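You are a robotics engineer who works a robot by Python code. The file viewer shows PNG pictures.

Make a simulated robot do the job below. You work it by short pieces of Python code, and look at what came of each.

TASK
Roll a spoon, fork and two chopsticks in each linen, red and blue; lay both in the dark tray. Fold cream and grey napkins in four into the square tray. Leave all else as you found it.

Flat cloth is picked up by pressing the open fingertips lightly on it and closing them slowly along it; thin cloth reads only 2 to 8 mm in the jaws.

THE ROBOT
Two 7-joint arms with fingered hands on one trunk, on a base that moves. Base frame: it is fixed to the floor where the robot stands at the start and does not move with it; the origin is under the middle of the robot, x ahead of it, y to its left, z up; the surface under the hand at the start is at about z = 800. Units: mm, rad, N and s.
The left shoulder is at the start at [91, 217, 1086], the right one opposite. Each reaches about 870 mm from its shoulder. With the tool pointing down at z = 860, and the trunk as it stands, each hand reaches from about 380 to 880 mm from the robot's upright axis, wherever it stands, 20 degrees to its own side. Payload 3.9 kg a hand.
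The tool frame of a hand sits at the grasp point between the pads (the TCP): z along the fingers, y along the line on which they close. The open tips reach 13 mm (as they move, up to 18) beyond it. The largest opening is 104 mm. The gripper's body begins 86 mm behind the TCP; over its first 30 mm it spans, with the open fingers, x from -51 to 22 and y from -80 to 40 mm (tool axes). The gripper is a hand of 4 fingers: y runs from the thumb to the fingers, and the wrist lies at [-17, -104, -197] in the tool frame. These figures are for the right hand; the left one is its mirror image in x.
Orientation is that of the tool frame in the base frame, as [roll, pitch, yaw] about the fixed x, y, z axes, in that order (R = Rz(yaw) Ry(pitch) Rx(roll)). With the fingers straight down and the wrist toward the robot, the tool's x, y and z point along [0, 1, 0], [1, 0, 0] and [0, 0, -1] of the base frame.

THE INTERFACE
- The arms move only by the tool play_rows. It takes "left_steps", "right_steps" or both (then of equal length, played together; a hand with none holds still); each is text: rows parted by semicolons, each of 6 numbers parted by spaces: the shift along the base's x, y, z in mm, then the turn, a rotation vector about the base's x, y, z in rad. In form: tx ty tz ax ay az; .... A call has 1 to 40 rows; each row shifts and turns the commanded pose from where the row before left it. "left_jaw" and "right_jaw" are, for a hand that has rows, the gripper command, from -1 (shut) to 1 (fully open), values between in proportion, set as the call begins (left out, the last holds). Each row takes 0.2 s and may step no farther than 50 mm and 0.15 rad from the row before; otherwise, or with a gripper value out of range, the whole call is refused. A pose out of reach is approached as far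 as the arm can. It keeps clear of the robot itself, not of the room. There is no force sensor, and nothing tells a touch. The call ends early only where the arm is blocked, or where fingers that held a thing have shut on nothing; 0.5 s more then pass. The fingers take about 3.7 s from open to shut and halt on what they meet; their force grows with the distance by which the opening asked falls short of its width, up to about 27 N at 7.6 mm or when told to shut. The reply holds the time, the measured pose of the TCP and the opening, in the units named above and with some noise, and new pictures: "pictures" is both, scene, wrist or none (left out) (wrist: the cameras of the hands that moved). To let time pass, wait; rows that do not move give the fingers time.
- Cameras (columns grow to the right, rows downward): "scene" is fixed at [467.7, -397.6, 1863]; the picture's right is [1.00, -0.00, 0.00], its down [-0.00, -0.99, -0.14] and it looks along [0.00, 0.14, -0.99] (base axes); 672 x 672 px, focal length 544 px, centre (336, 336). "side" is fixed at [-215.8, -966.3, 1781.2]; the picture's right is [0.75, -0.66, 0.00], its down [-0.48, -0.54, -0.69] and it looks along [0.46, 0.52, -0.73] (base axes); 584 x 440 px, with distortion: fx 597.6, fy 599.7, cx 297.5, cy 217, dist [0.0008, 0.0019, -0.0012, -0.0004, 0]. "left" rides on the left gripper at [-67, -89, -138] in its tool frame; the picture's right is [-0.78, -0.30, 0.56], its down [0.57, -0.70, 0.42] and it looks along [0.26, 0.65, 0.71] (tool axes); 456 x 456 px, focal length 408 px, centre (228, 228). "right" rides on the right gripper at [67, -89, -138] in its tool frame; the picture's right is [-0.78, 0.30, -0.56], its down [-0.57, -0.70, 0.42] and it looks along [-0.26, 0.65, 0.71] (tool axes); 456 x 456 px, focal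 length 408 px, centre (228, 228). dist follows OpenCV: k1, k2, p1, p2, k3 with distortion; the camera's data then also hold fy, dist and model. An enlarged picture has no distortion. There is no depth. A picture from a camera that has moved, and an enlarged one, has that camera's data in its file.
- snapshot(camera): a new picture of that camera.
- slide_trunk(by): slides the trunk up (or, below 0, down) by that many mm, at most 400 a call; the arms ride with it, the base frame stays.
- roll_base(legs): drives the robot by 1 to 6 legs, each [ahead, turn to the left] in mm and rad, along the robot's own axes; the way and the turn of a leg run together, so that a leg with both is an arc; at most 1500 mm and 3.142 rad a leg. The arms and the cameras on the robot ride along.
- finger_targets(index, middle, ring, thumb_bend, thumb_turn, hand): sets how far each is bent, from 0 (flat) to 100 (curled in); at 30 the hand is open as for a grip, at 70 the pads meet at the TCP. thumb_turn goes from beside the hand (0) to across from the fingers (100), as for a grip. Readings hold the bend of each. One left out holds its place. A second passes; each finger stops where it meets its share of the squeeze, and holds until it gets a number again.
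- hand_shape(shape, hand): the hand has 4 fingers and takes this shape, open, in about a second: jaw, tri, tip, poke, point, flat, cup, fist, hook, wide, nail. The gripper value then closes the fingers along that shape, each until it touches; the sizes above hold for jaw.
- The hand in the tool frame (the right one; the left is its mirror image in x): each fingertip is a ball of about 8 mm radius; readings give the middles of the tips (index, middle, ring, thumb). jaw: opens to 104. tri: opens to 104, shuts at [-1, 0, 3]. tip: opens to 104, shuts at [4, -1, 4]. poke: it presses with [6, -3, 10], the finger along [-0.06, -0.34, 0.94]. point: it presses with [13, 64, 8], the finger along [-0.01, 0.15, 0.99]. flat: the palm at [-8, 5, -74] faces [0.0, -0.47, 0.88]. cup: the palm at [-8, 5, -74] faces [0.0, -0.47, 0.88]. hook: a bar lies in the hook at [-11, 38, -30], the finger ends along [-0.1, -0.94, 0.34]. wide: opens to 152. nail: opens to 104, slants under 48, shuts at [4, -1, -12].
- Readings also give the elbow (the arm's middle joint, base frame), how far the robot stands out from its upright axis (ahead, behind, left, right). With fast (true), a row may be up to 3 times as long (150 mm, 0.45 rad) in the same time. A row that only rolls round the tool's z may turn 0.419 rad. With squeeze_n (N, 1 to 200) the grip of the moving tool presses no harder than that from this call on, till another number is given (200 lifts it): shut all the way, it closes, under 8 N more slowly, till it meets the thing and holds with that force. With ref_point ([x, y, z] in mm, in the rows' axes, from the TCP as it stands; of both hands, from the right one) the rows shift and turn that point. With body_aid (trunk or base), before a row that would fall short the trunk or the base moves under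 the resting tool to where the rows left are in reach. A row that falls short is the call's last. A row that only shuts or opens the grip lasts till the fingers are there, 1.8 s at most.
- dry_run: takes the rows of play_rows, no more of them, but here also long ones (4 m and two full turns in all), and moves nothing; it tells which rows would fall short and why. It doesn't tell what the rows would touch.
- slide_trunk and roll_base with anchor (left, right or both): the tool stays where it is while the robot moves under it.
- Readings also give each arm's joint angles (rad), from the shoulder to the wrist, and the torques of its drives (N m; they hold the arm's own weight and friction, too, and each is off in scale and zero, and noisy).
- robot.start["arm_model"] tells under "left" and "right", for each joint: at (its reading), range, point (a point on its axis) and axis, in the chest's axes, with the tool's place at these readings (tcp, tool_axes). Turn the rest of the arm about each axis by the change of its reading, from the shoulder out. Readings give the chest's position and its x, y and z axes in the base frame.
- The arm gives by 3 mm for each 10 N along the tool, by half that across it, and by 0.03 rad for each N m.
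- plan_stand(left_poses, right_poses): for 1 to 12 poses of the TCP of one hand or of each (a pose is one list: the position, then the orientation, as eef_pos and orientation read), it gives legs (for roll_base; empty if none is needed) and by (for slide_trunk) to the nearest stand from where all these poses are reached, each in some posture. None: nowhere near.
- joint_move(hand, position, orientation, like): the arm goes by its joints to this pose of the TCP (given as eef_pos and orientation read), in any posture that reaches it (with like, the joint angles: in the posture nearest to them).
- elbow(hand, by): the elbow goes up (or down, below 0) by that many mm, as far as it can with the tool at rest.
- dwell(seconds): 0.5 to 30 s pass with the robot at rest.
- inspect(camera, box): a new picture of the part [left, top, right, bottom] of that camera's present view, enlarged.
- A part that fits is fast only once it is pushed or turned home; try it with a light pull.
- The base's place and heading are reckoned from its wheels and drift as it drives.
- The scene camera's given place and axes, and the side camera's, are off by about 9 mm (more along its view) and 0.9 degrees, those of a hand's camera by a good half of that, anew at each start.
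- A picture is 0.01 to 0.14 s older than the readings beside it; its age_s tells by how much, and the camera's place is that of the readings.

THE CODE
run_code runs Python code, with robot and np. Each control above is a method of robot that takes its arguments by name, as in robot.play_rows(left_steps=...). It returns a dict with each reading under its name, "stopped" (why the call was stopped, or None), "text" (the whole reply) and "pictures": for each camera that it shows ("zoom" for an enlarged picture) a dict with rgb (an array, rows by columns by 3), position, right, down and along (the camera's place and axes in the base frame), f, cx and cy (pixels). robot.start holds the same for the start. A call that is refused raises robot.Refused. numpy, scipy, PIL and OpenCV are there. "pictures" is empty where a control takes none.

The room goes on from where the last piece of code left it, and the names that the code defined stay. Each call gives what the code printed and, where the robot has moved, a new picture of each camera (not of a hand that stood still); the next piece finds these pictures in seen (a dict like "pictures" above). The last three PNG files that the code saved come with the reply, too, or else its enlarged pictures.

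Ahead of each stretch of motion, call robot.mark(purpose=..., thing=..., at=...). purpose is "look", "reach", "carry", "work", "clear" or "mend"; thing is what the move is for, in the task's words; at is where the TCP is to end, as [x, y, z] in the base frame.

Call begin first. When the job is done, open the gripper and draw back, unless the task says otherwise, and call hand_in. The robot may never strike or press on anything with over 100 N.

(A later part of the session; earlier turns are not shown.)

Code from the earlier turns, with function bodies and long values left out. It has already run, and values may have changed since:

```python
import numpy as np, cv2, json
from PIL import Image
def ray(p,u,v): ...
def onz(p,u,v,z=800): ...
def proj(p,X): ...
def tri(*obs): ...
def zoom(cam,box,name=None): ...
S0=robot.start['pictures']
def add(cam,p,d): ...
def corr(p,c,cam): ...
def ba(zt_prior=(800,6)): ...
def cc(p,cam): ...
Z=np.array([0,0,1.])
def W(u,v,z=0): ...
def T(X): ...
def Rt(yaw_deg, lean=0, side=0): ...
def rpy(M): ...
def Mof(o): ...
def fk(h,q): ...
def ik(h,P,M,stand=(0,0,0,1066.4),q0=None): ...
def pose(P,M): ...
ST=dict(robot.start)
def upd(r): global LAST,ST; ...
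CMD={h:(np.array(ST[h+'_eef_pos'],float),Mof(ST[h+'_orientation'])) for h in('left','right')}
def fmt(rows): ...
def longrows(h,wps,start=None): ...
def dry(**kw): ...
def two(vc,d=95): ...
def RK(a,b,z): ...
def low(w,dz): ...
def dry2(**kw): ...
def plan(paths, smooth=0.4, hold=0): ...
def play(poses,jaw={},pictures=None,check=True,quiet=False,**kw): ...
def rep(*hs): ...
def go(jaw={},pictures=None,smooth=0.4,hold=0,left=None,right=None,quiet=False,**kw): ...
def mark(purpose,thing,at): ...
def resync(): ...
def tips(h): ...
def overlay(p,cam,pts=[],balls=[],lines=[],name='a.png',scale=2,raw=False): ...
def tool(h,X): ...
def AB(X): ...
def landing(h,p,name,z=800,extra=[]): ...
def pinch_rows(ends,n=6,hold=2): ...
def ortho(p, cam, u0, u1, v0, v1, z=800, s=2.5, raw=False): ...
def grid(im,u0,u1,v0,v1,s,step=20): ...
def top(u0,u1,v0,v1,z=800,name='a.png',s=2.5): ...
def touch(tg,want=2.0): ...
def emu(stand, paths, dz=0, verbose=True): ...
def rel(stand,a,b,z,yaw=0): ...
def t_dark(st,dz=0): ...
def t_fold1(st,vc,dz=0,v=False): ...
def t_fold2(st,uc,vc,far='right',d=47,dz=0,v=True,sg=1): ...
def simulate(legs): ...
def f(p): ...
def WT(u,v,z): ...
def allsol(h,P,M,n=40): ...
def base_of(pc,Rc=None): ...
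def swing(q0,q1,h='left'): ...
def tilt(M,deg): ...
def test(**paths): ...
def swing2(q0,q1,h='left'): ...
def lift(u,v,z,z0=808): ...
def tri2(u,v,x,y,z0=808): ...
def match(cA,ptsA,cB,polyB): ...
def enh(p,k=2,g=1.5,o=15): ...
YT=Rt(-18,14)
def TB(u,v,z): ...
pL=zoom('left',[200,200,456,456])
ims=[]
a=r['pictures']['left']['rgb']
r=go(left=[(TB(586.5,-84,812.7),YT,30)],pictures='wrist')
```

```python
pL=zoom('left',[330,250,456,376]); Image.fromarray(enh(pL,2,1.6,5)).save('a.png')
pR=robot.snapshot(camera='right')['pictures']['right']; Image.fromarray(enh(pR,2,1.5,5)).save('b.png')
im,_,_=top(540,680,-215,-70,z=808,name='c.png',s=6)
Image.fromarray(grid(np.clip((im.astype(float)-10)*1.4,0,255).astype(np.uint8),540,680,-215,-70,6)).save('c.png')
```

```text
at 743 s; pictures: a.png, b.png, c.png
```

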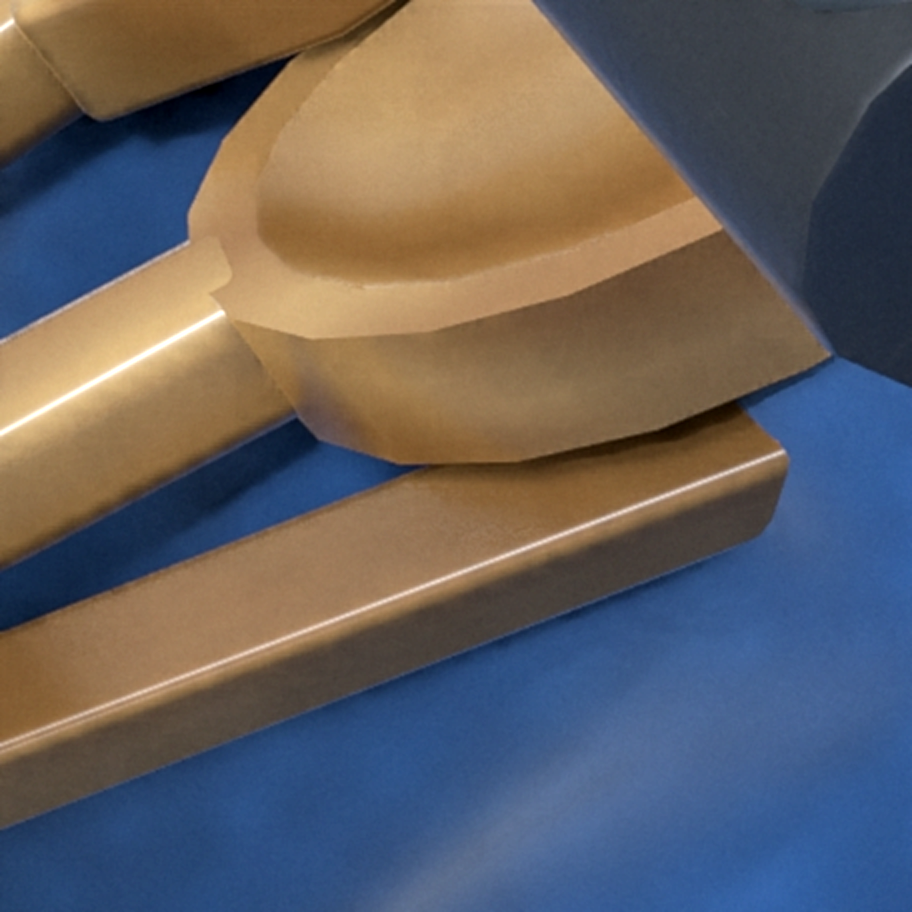

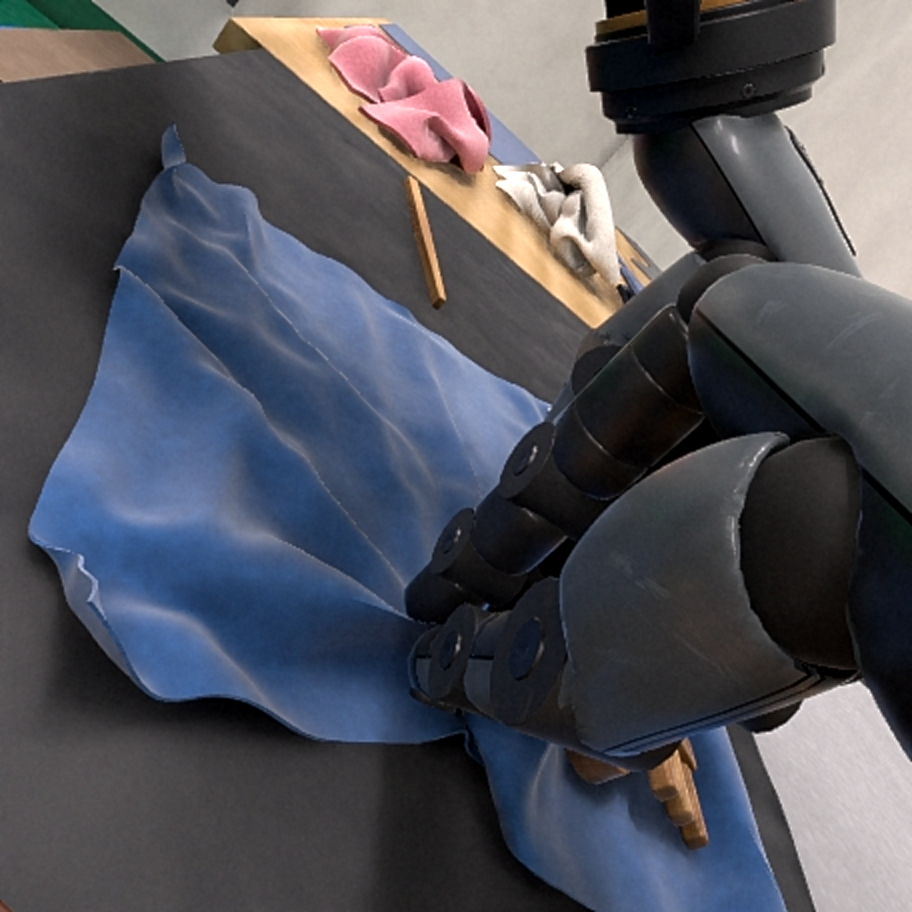

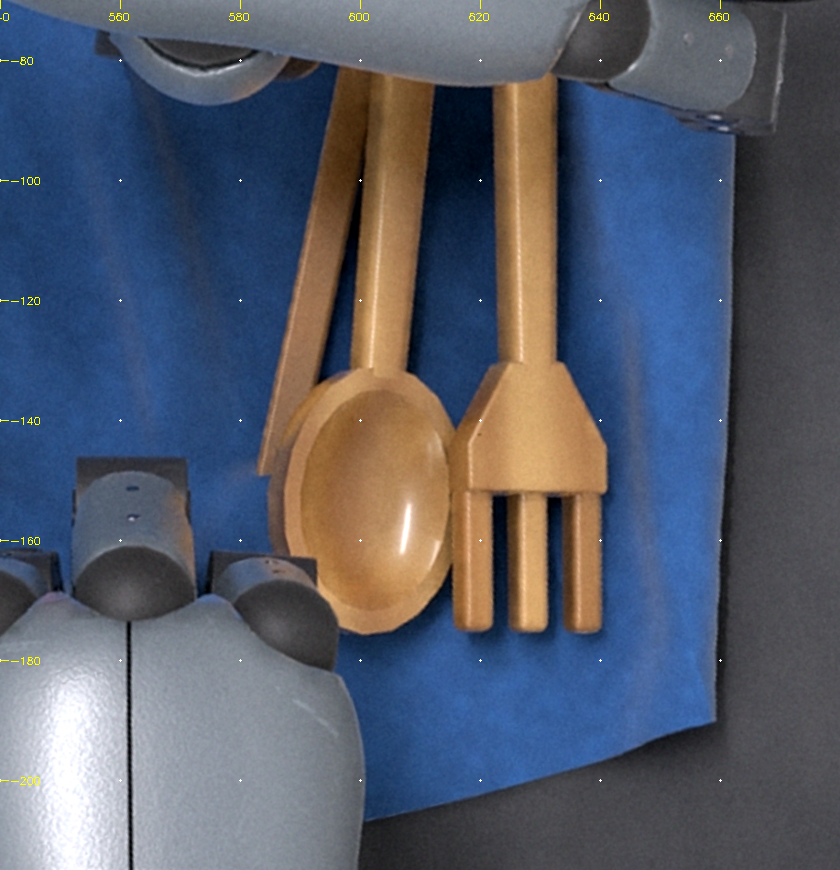

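```python
im,_,_=top(580,670,-20,70,z=808,name='c.png',s=9)
Image.fromarray(grid(np.clip((im.astype(float)-10)*1.5,0,255).astype(np.uint8),580,670,-20,70,9)).save('c.png')
pL=zoom('left',[50,370,136,456]); Image.fromarray(enh(pL,2,1.6,5)).save('a.png')
pS=zoom('side',[295,135,355,180]); Image.fromarray(enh(pS,2,1.4,5)).save('b.png')
```

```text
at 743 s; pictures: c.png, a.png, b.png
```

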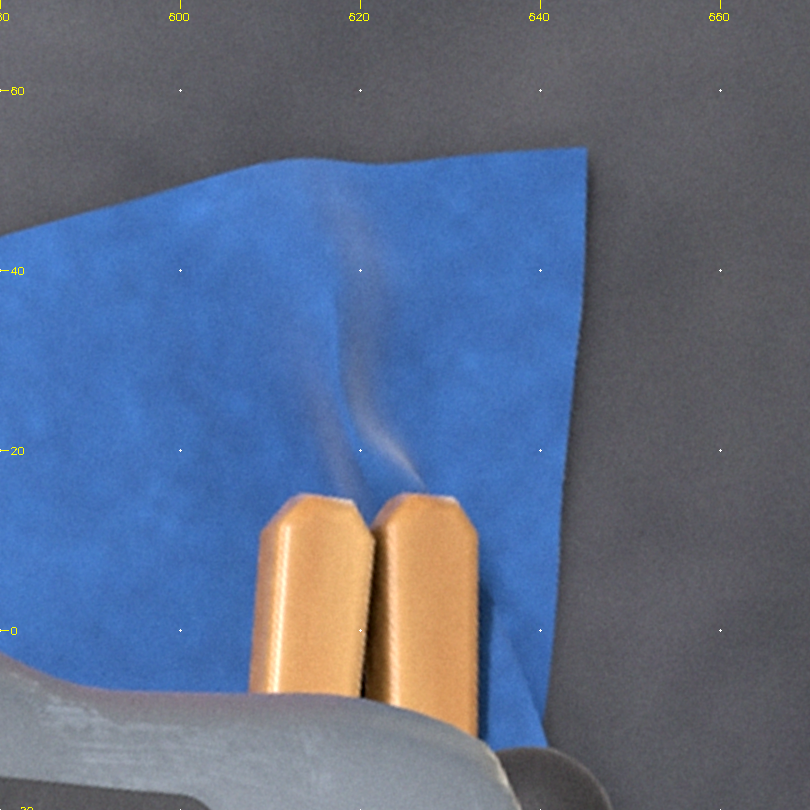

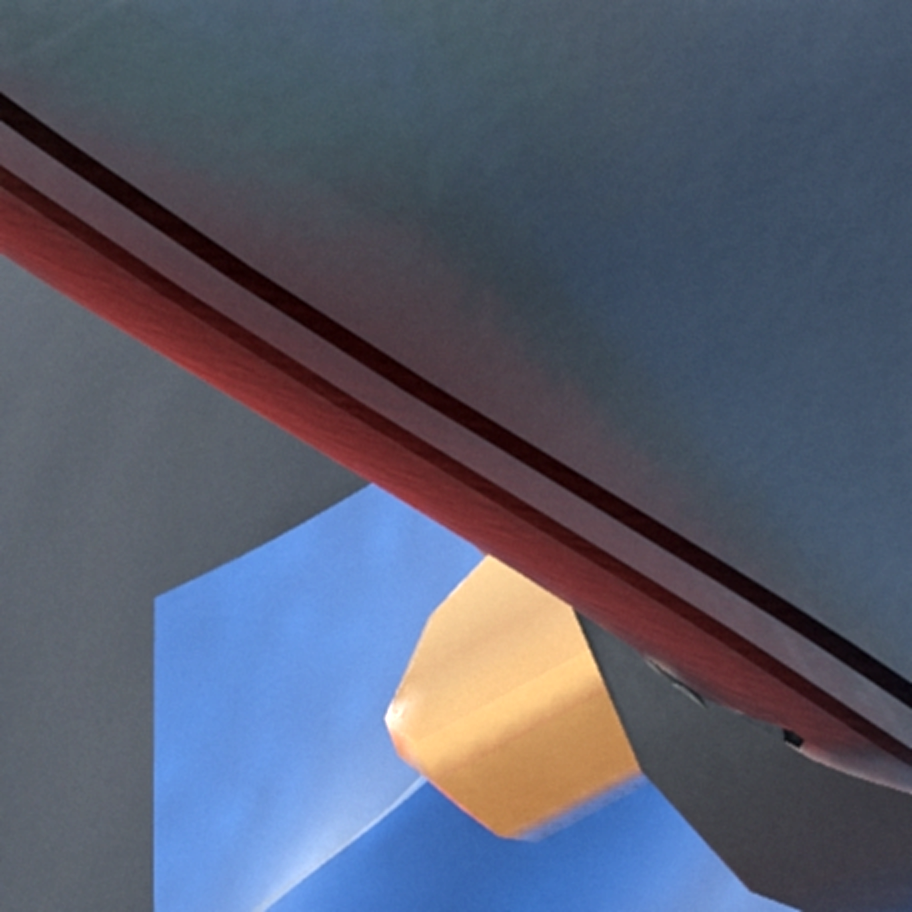

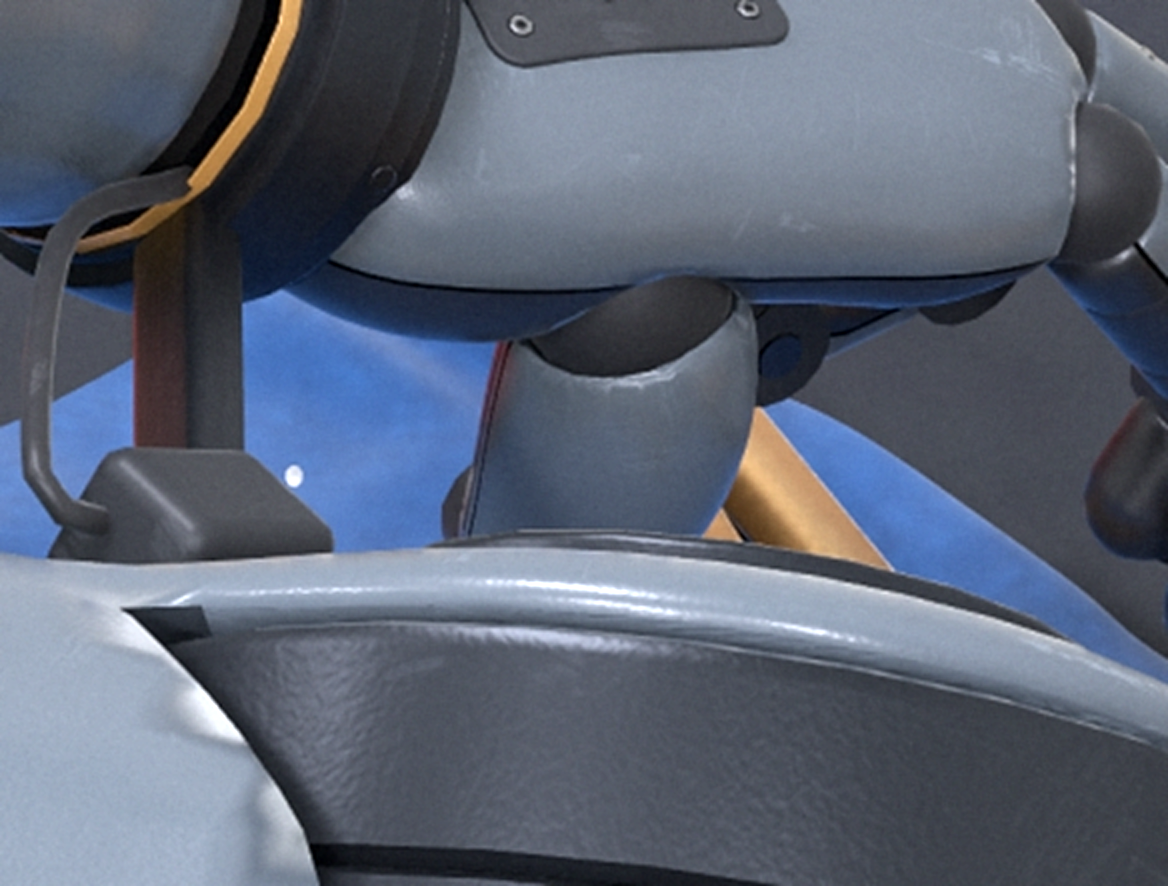

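```python
im,_,_=ortho(S0['scene'],'scene',360,620,-620,-240,815,2.6); Image.fromarray(grid(im,360,620,-620,-240,2.6)).save('a.png')
import os,glob
print([(f,os.path.getmtime(f)) for f in glob.glob('*.png')][:30])
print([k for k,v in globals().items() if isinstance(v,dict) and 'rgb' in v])
```

```text
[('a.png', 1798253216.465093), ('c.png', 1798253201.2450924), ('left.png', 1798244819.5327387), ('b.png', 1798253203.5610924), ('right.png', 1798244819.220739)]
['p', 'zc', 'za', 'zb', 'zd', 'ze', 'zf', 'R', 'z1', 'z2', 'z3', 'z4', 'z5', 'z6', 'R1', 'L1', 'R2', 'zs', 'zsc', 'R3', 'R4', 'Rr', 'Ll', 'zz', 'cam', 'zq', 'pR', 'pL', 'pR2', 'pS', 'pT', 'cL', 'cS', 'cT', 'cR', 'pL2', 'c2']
at 743 s; pictures: a.png
```

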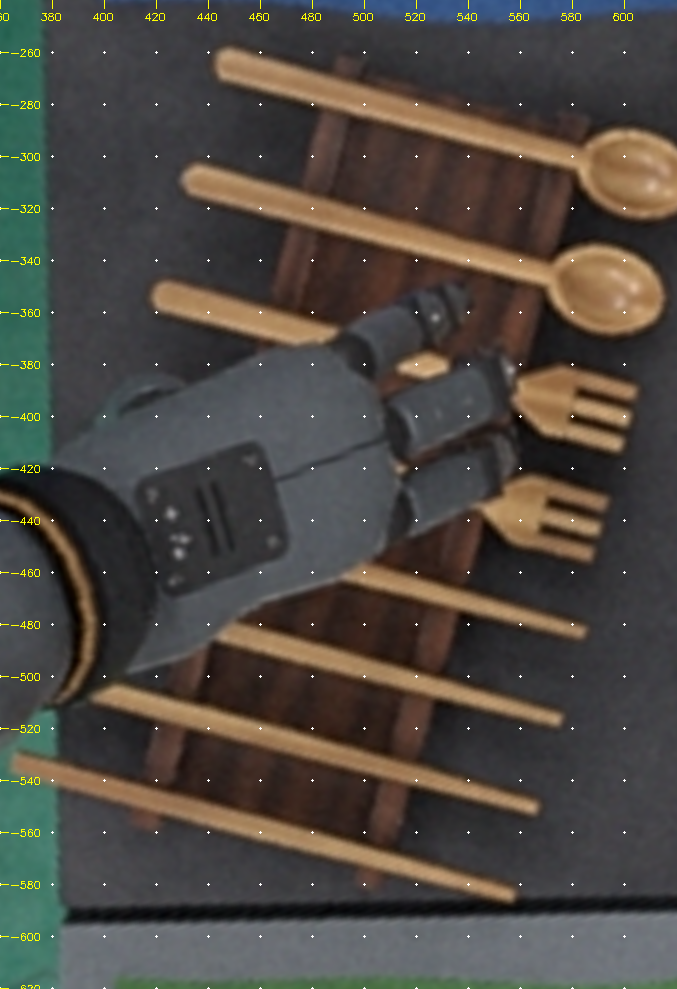

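```python
YS=Rt(-20,-0.4)
P=CMD['left'][0]
mark('mend','spoon',W(603,-104,836))
r=go(left=[(P+W(-3,0,18),YT,70),(W(603,-102,843),YS,60),(W(603,-104,835),YS,40)],jaw={'left':18},pictures='wrist',hold=1)
landing('left',r['pictures']['left'],'a.png',z=814)
pL=zoom('left',[200,150,456,406]); ims=[]
for z in (810,816):
    im,_,_=ortho(pL,'left',570,650,-160,-70,z,6); ims.append(grid(im,570,650,-160,-70,6))
Image.fromarray(np.hstack(ims)).save('c.png')
```

```text
t=745.1 left uvz [ 601.  -104.6  834.9] err [-2.  -0.6 -0.1] rot [0.1 0.1 0. ] w 16.4 bend [63.0, 63.0, 95.0, 64.0, 100.0]
    tips [[-8.2, 17.0, 4.5], [11.4, 16.5, 3.6], [30.1, -7.0, -54.1], [-0.1, -17.9, 2.5]] q [0.57, 0.41, -0.94, 1.68, 0.14, -1.32, 1.07] tau [15.01, -1.47, 7.02, 6.19, -1.43, 0.17, -0.02]
left tips uvz [[617.3617662588583, -113.93997104706567, 830.237702114049], [618.2325365127743, -94.35498597936672, 831.1811633283576], [583.127083697946, -103.44032119028877, 832.5537035904417]]
at 746 s; pictures: scene, left, side, a.png, c.png
```

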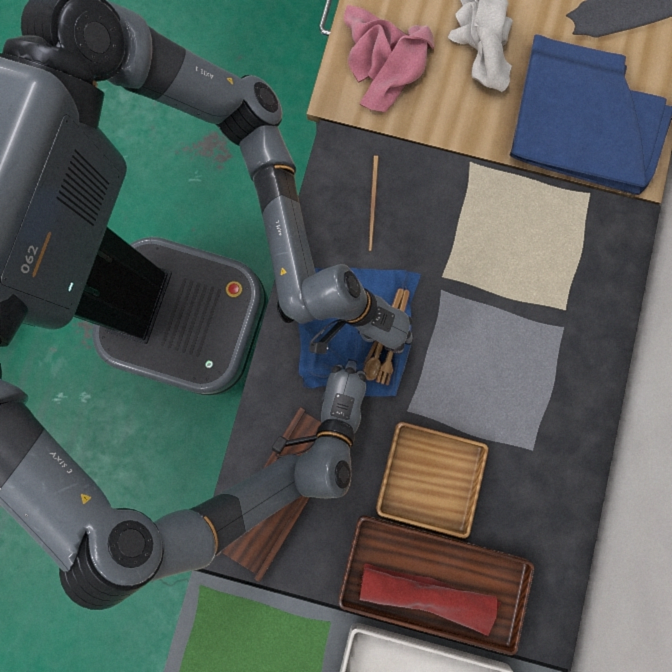

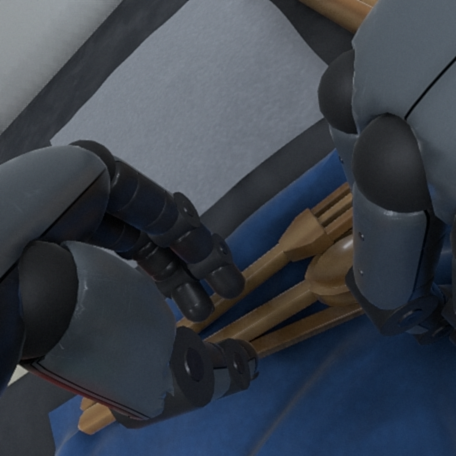

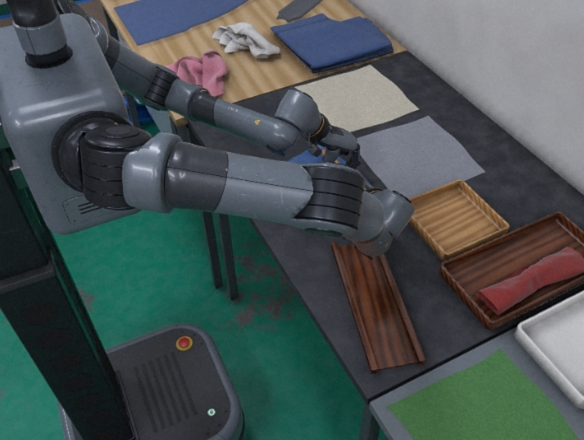

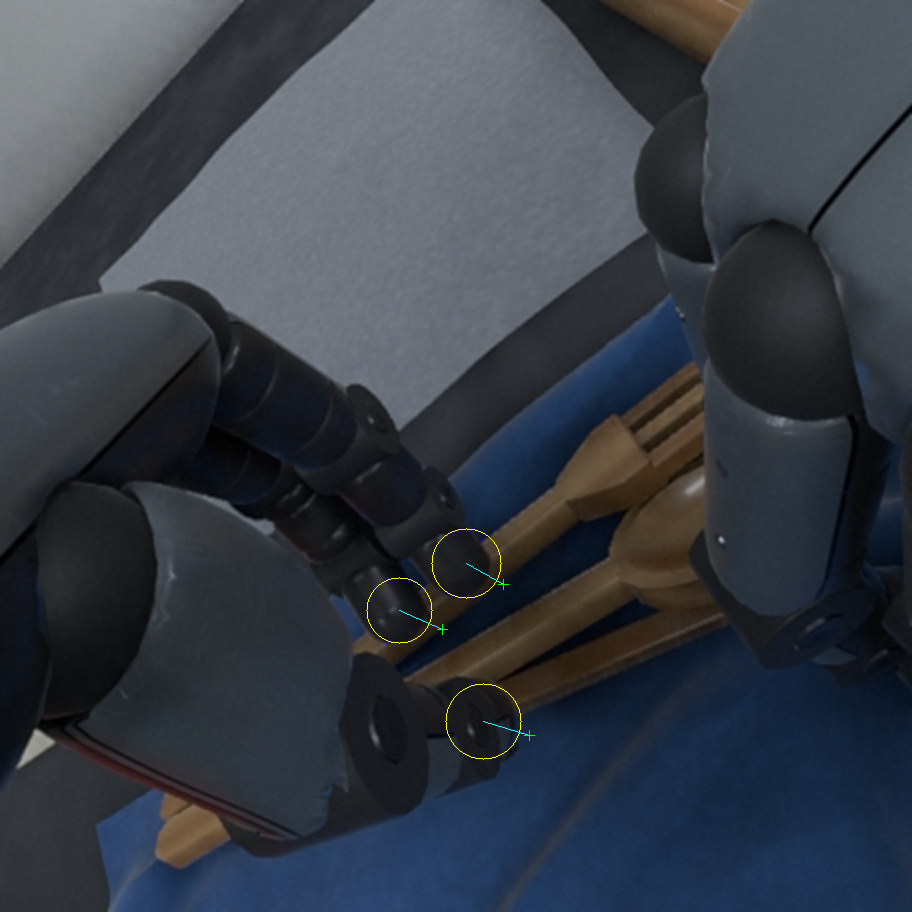

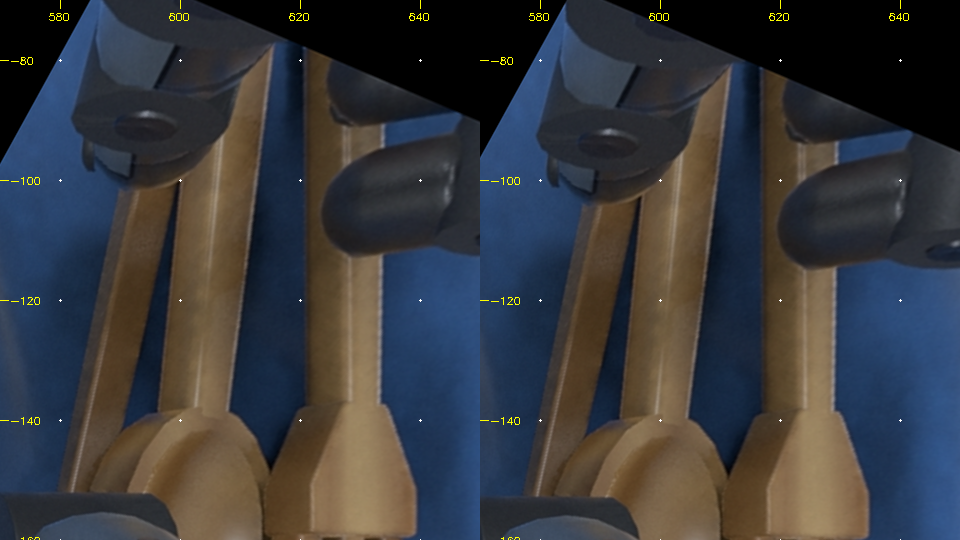

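```python
mark('mend','spoon',W(603,-104,819))
r=go(left=[(W(600,-104,828),YS,40),(W(599.5,-104,819),YS,25)])
r=play(pinch_rows({'left':W(4.5,0,0)},n=3,hold=1),jaw={'left':0},squeeze_n=6,check=False)
P=CMD['left'][0]
mark('mend','spoon',P+W(2,30,16))
r=go(left=[(P+W(0,1,8),YS,30),(P+W(2,30,16),YS,60)],pictures='wrist')
top(520,700,-220,120,z=812,name='c.png',s=2.5)
```

```text
t=747.8 left uvz [ 597.7 -105.3  819.3] err [-1.8 -1.3  0.3] rot [0.1 0.1 0. ] w 16.4 bend [63.0, 63.0, 95.0, 64.0, 100.0]
    tips [[-8.2, 17.0, 4.5], [11.4, 16.5, 3.6], [30.1, -7.0, -54.1], [-0.1, -17.9, 2.5]] q [0.55, 0.4, -0.96, 1.66, 0.12, -1.29, 1.08] tau [14.3, -1.21, 6.15, 6.31, -1.48, 0.21, 0.03]
t=749.3 left uvz [ 601.5 -104.7  819.1] err [-2.5 -0.7  0.1] rot [0.1 0.1 0. ] w 2.8 bend [67.0, 67.0, 98.0, 69.0, 100.0]
    tips [[-7.8, 9.6, 4.8], [10.6, 10.7, 4.7], [30.1, -6.0, -58.4], [0.2, -10.6, 3.6]] q [0.55, 0.4, -0.96, 1.64, 0.13, -1.28, 1.08] tau [14.28, -0.56, 6.36, 6.59, -1.47, 0.2, 0.01]
t=751.1 left uvz [603.7 -74.9 835.7] err [-2.3 -0.9  0.7] rot [0.1 0.1 0. ] w 4.0 bend [68.0, 68.0, 100.0, 69.0, 100.0]
    tips [[-8.2, 10.7, 4.0], [10.6, 10.7, 4.7], [30.0, -3.9, -65.0], [0.2, -10.6, 3.6]] q [0.54, 0.48, -0.92, 1.73, 0.18, -1.3, 1.04] tau [13.92, 0.54, 7.3, 6.23, -1.56, 0.25, 0.0]
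at 752 s; pictures: scene, left, side, c.png
```

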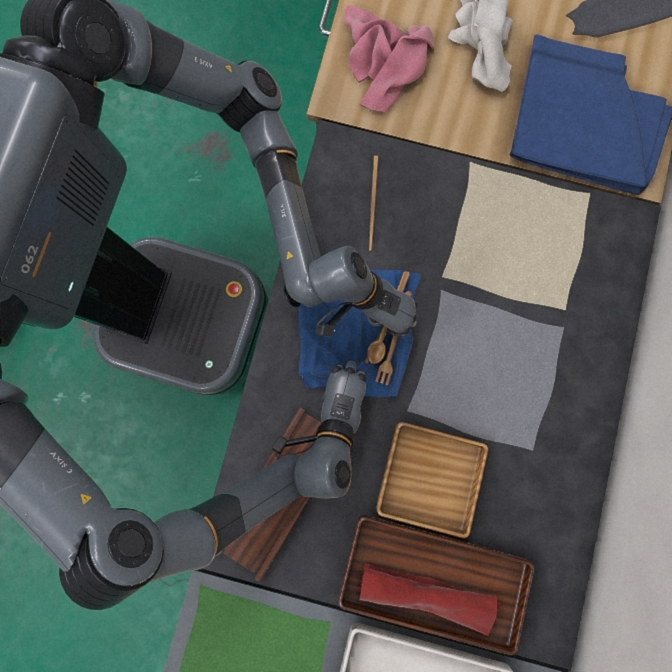

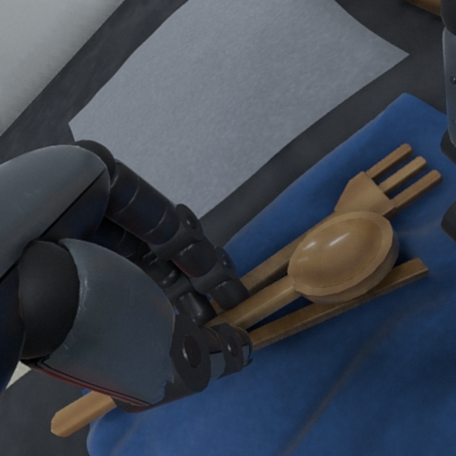

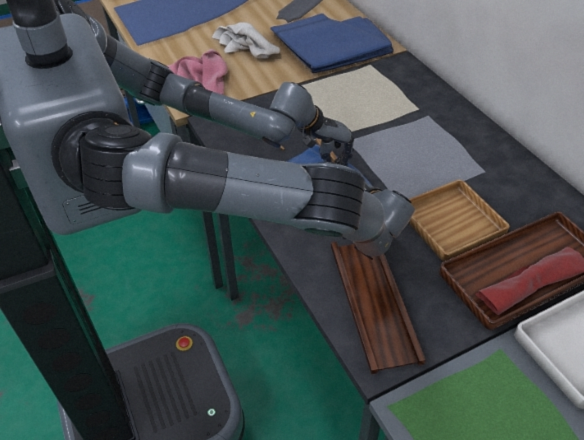

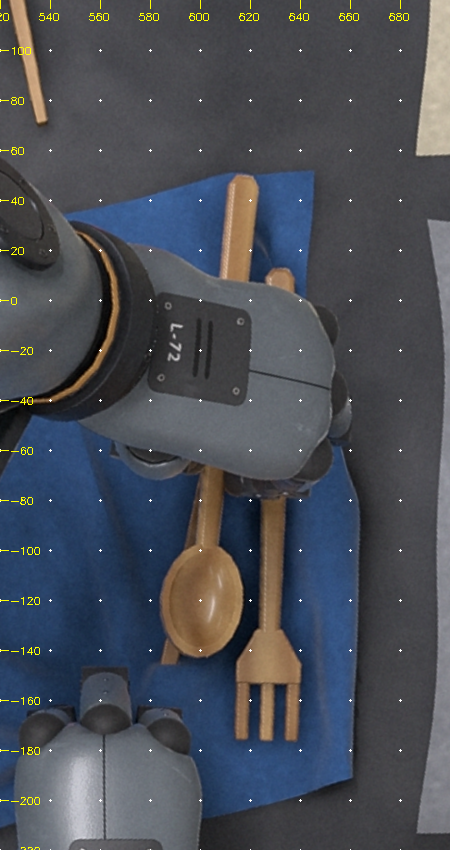

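```python
YS2=Rt(-12,-0.4)
mark('mend','spoon',W(632,140,830))
r=go(left=[(W(610,-30,848),YS,150),(W(630,125,846),YS2,200),(W(632,140,832),YS2,80)],pictures='wrist')
im,_,_=top(540,690,-215,80,z=808,name='c.png',s=3.4)
im1,_,_=top(570,650,-30,60,z=808,name='a.png',s=7); im2,_,_=top(550,630,-190,-100,z=808,name='b.png',s=7)
Image.fromarray(np.hstack([grid(np.clip((i.astype(float)-10)*1.4,0,255).astype(np.uint8),*b,7) for i,b in((im1,(570,650,-30,60)),(im2,(550,630,-190,-100)))])).save('b.png')
pS=zoom('side',[300,135,370,205]); Image.fromarray(enh(pS,2,1.4,5)).save('a.png')
```

```text
t=754.5 left uvz [630.5 139.7 831.5] err [-1.5 -0.3 -0.5] rot [ 0.1 -0.1 -0.2] w 4.8 bend [68.0, 68.0, 100.0, 68.0, 100.0]
    tips [[-8.2, 10.7, 4.0], [10.6, 10.7, 4.7], [30.0, -3.9, -65.0], [0.2, -10.6, 3.6]] q [0.34, 0.84, -0.64, 1.78, 0.38, -1.09, 0.9] tau [13.62, 5.62, 8.24, 5.28, -1.51, 0.27, 0.07]
at 757 s; pictures: scene, left, side, c.png, b.png, a.png
```

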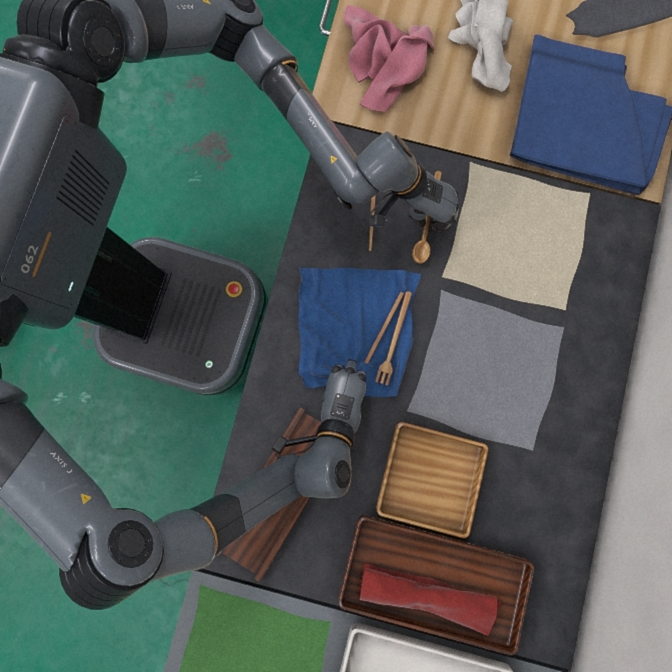

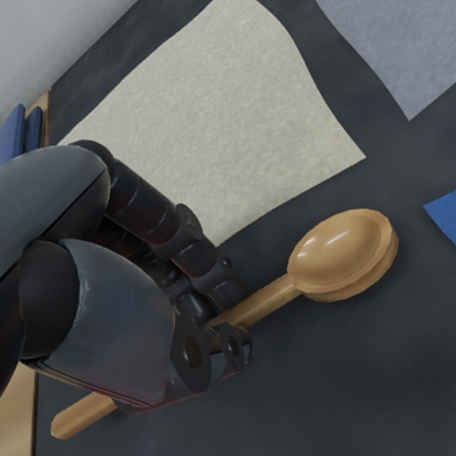

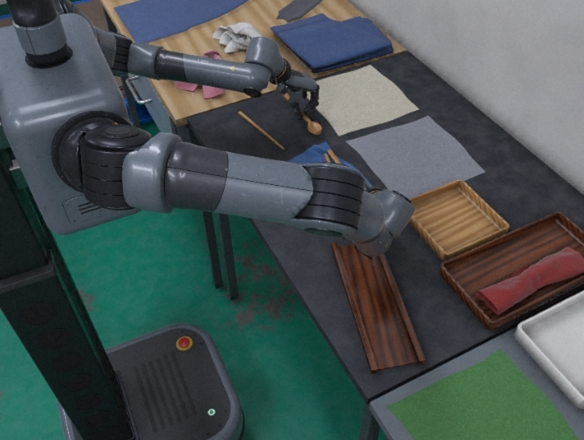

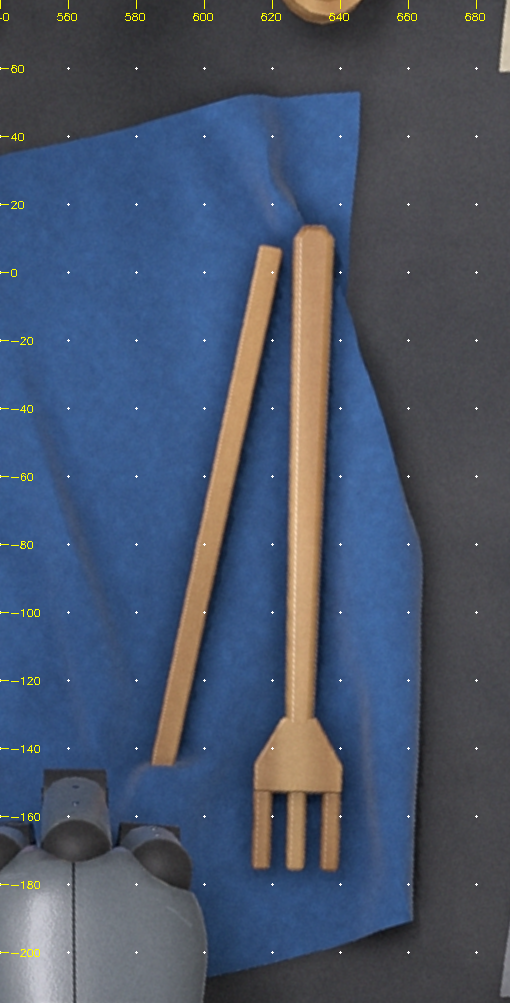

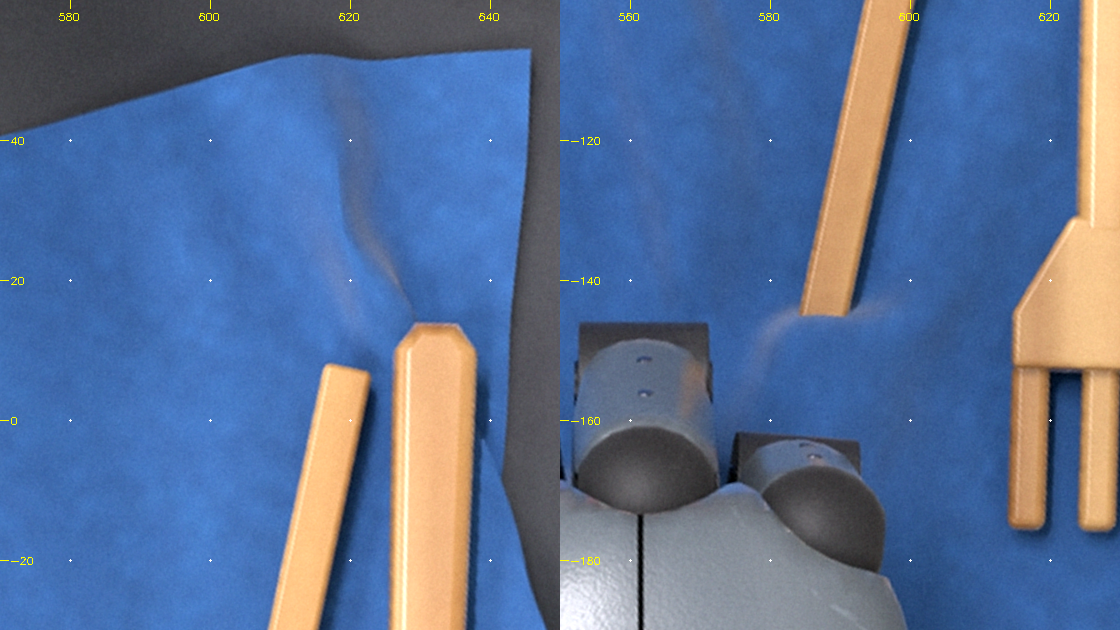

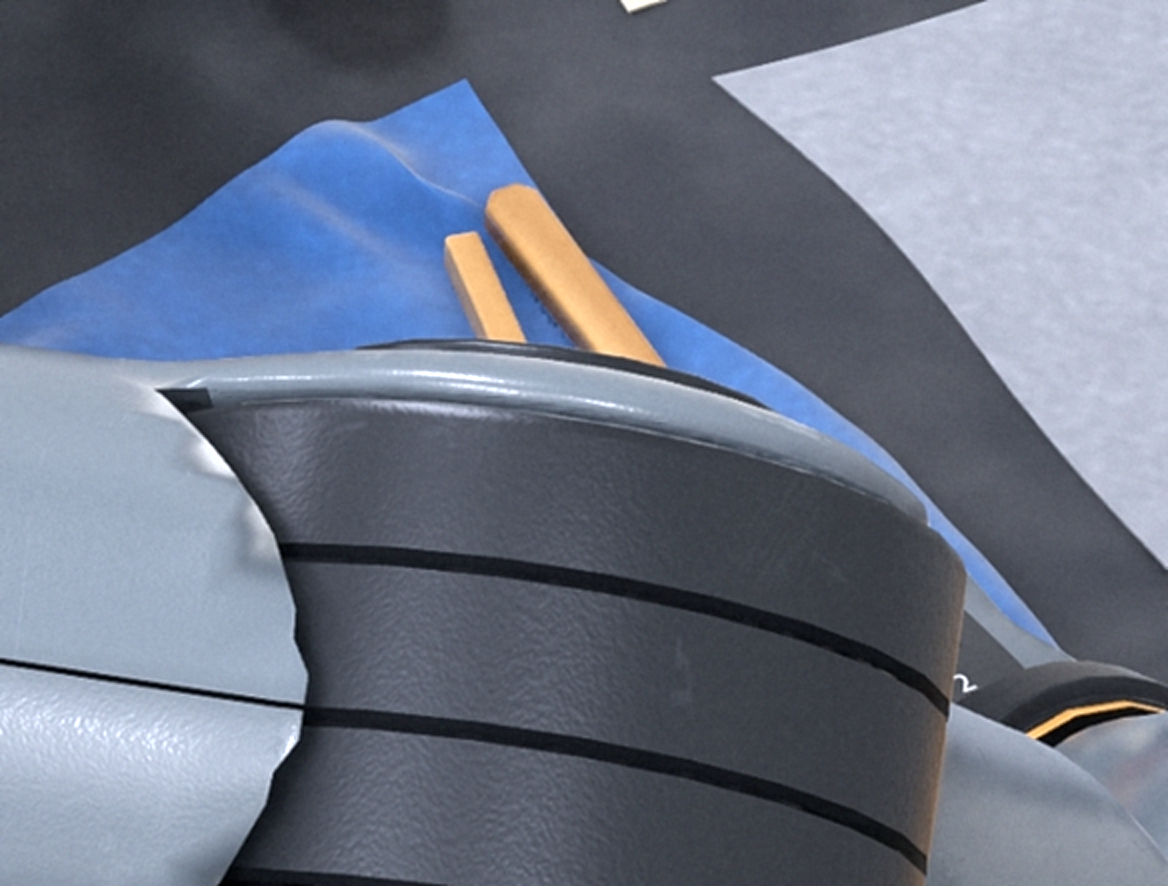

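```python
mark('mend','spoon',W(637,141,815))
r=go(left=[(W(637,141,822),YS2,50),(W(637,141,815),YS2,25)])
r=go(left=[(W(637,141,815),YS2,-0.5),(W(636,140,840),YS2,90)],jaw={'left':18},quiet=True)
YC2=Rt(-27.5,2)
mark('mend','chopstick',W(598,-95,830))
r=go(left=[(W(630,110,852),YS2,150),(W(602,-70,850),YC2,220),(W(599,-95,830),YC2,90)],jaw={'left':0},squeeze_n=6,pictures='wrist')
landing('left',r['pictures']['left'],'a.png',z=808)
pL=zoom('left',[200,150,456,406]); ims=[]
for z in (807.5,814):
    im,_,_=ortho(pL,'left',570,650,-160,-70,z,6); ims.append(grid(im,570,650,-160,-70,6))
Image.fromarray(np.hstack(ims)).save('c.png')
```

```text
t=758.5 left uvz [635.4 140.3 815.1] err [-1.6 -0.7  0.1] rot [ 0.2 -0.1 -0.2] w 4.4 bend [68.0, 68.0, 100.0, 69.0, 100.0]
    tips [[-8.2, 10.7, 4.0], [11.9, 10.7, 3.3], [30.0, -3.9, -65.0], [-0.4, -11.8, 2.8]] q [0.35, 0.82, -0.66, 1.72, 0.37, -1.05, 0.89] tau [14.0, 5.63, 7.99, 5.76, -1.44, 0.45, 0.09]
t=764.0 left uvz [597.1 -96.3 830. ] err [-1.9 -1.3  0. ] rot [ 0.1 -0.2  0.3] w 0.0 bend [70.0, 71.0, 99.0, 70.0, 100.0]
    tips [[-7.0, 7.2, 3.4], [12.1, 3.0, 3.8], [29.7, -5.8, -59.5], [-0.2, -5.2, 2.6]] q [0.52, 0.48, -0.95, 1.74, 0.15, -1.2, 0.98] tau [13.52, 0.01, 7.05, 6.64, -1.56, 0.32, 0.05]
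left tips uvz [[602.8883397635971, -104.5403605549298, 826.8663360378115], [602.4979274308877, -84.99084716874637, 826.342786065123], [592.0245471993229, -95.45707526466587, 827.2009095814365]]
at 765 s; pictures: scene, left, side, a.png, c.png
```

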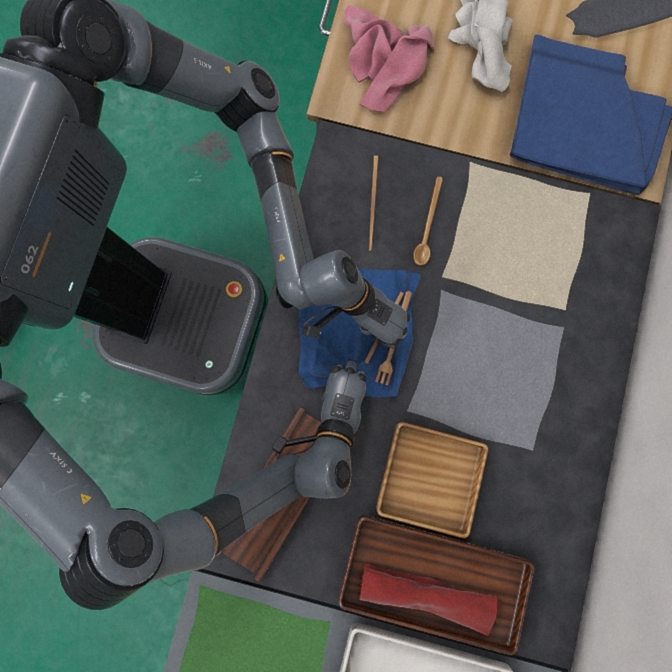

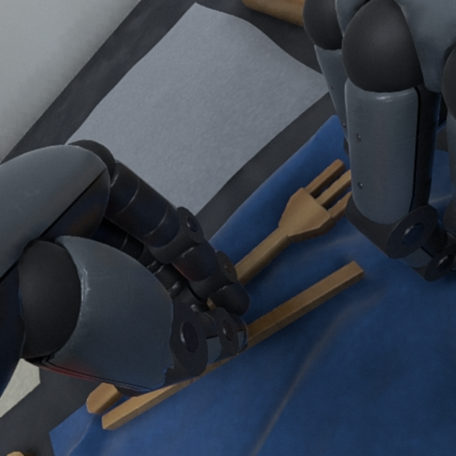

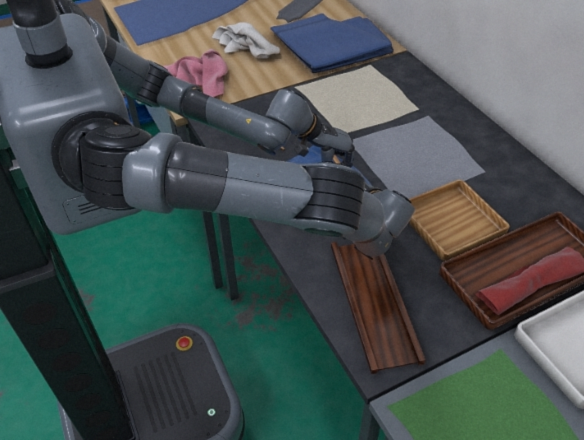

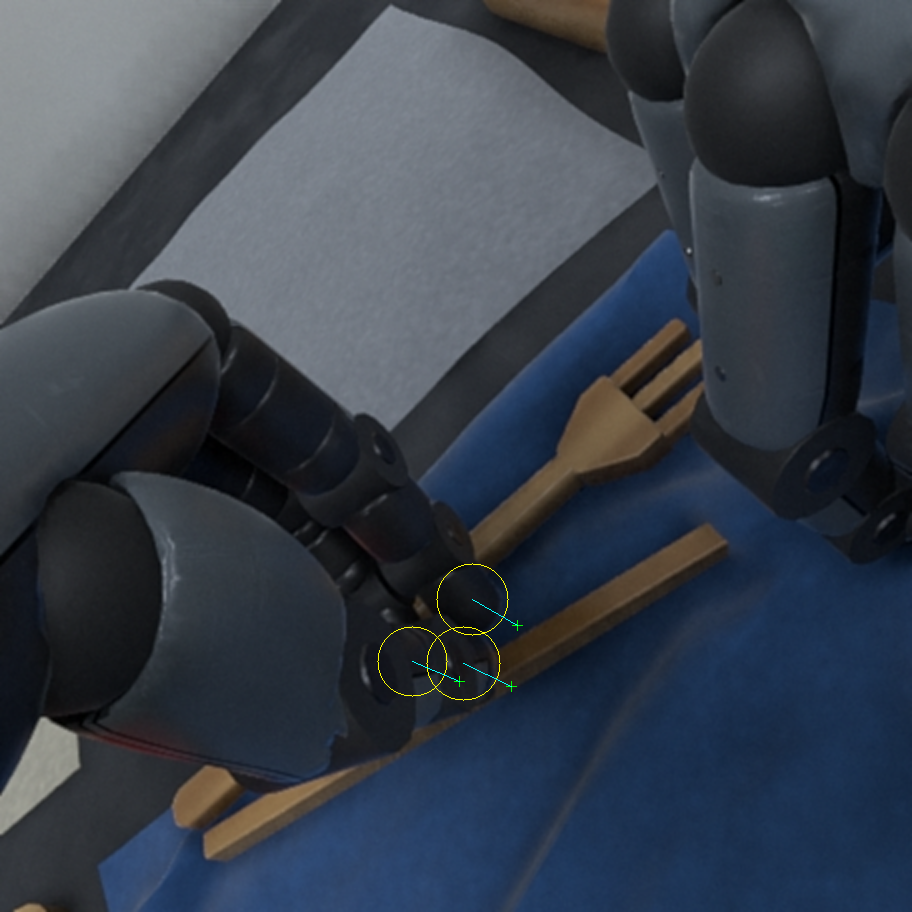

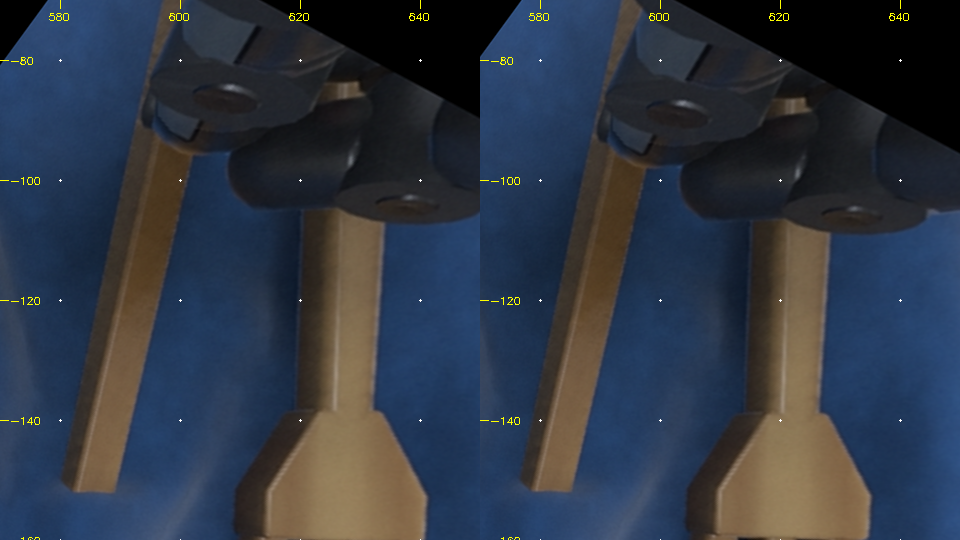

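```python
mark('mend','chopstick',W(599,-95,816))
r=go(left=[(W(599.5,-95,817),YC2,25)],quiet=True)
for i in range(2):
    e=ST['left_eef_pos'][2]-CMD['left'][0][2]; print('give',e,CMD['left'][0][2])
    if e>=1.5: break
    play({'left':[(CMD['left'][0]-Z*min(2,2.2-e),YC2)]},check=False,quiet=True)
z=float(CMD['left'][0][2]); YC3=Rt(-16,2)
mark('mend','chopstick',W(589,-35,z))
r=go(left=[(W(592,-72,z),Rt(-20,2),30),(W(589,-35,z),YC3,40)],pictures='wrist'); rep('right')
top(520,700,-220,120,z=808,name='c.png',s=2.5)
```

```text
give 2.2000000000000455 817.0
t=769.5 left uvz [587.  -36.5 819.3] err [-2.  -1.5  2.3] rot [ 0.2 -0.4 -0.3] w 0.0 bend [70.0, 71.0, 100.0, 70.0, 100.0]
    tips [[-7.4, 5.9, 2.5], [12.1, 3.0, 3.8], [30.4, -5.4, -62.9], [-0.2, -5.2, 2.6]] q [0.41, 0.56, -0.9, 1.81, 0.06, -1.25, 1.11] tau [9.99, 1.78, 5.43, 5.55, -0.88, -0.2, 0.02]
t=769.5 right uvz [ 548.7 -182.1  819.1] err [-0.3 -0.1  1.1] rot [-0.1 -0.1 -0. ] w 0.0 bend [70.0, 71.0, 100.0, 70.0, 100.0]
    tips [[7.5, 2.9, 3.5], [-10.8, 1.4, 5.4], [-30.0, -5.4, -64.7], [-0.6, -8.5, 3.9]] q [1.34, 0.87, -2.17, 1.43, 0.46, 0.75, 0.67] tau [17.07, 5.65, 6.23, -1.59, 0.31, 0.75, 0.12]
at 770 s; pictures: scene, left, side, c.png
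```

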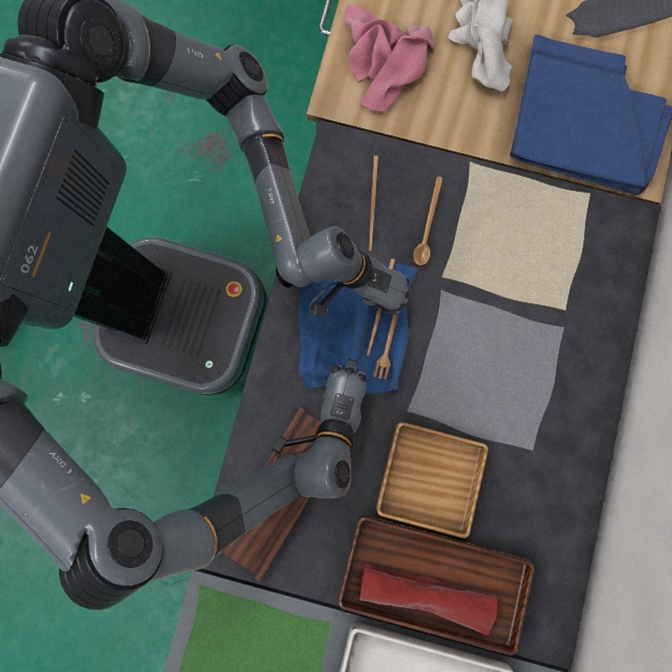

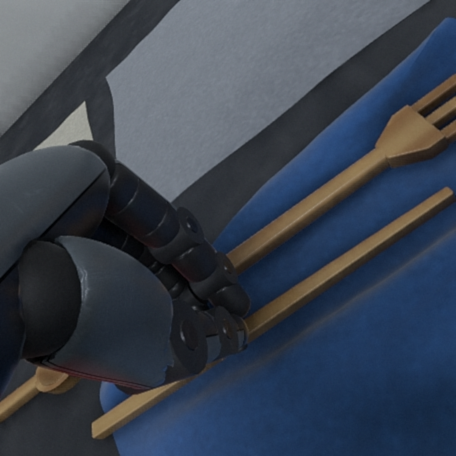

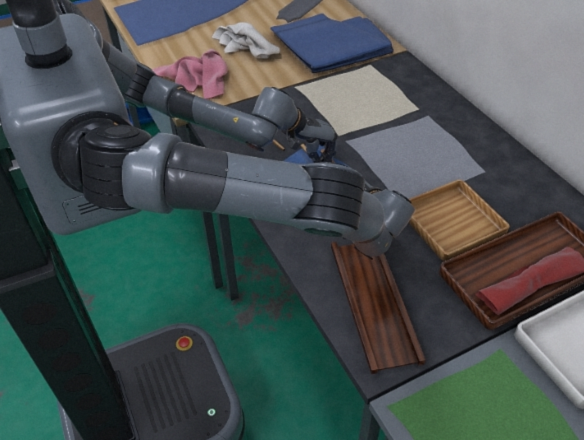

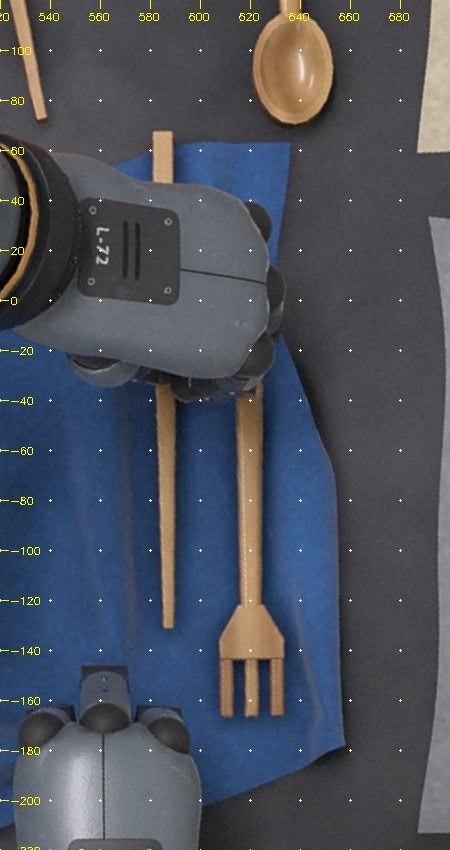

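```python
top(460,680,40,300,z=807,name='a.png',s=3.4)
z=float(CMD['left'][0][2])
mark('mend','chopstick',W(560,140,z-1))
r=go(left=[(W(587,75,z-0.4),YC3,60),(W(560,140,z-1),Rt(-10,2),60)],pictures='wrist')
top(400,700,-240,300,z=806,name='c.png',s=1.9)
```

```text
t=773.8 left uvz [557.3 139.3 817.7] err [-2.7 -0.7  1.7] rot [-0.1 -0.4 -0.3] w 0.0 bend [70.0, 71.0, 100.0, 70.0, 100.0]
    tips [[-7.4, 5.9, 2.5], [12.1, 3.0, 3.8], [30.2, -4.1, -63.4], [-0.2, -5.2, 2.6]] q [0.1, 0.94, -0.64, 2.01, 0.19, -1.06, 1.08] tau [8.91, 6.23, 7.1, 4.45, -1.02, 0.06, -0.11]
at 774 s; pictures: scene, left, side, a.png, c.png
```

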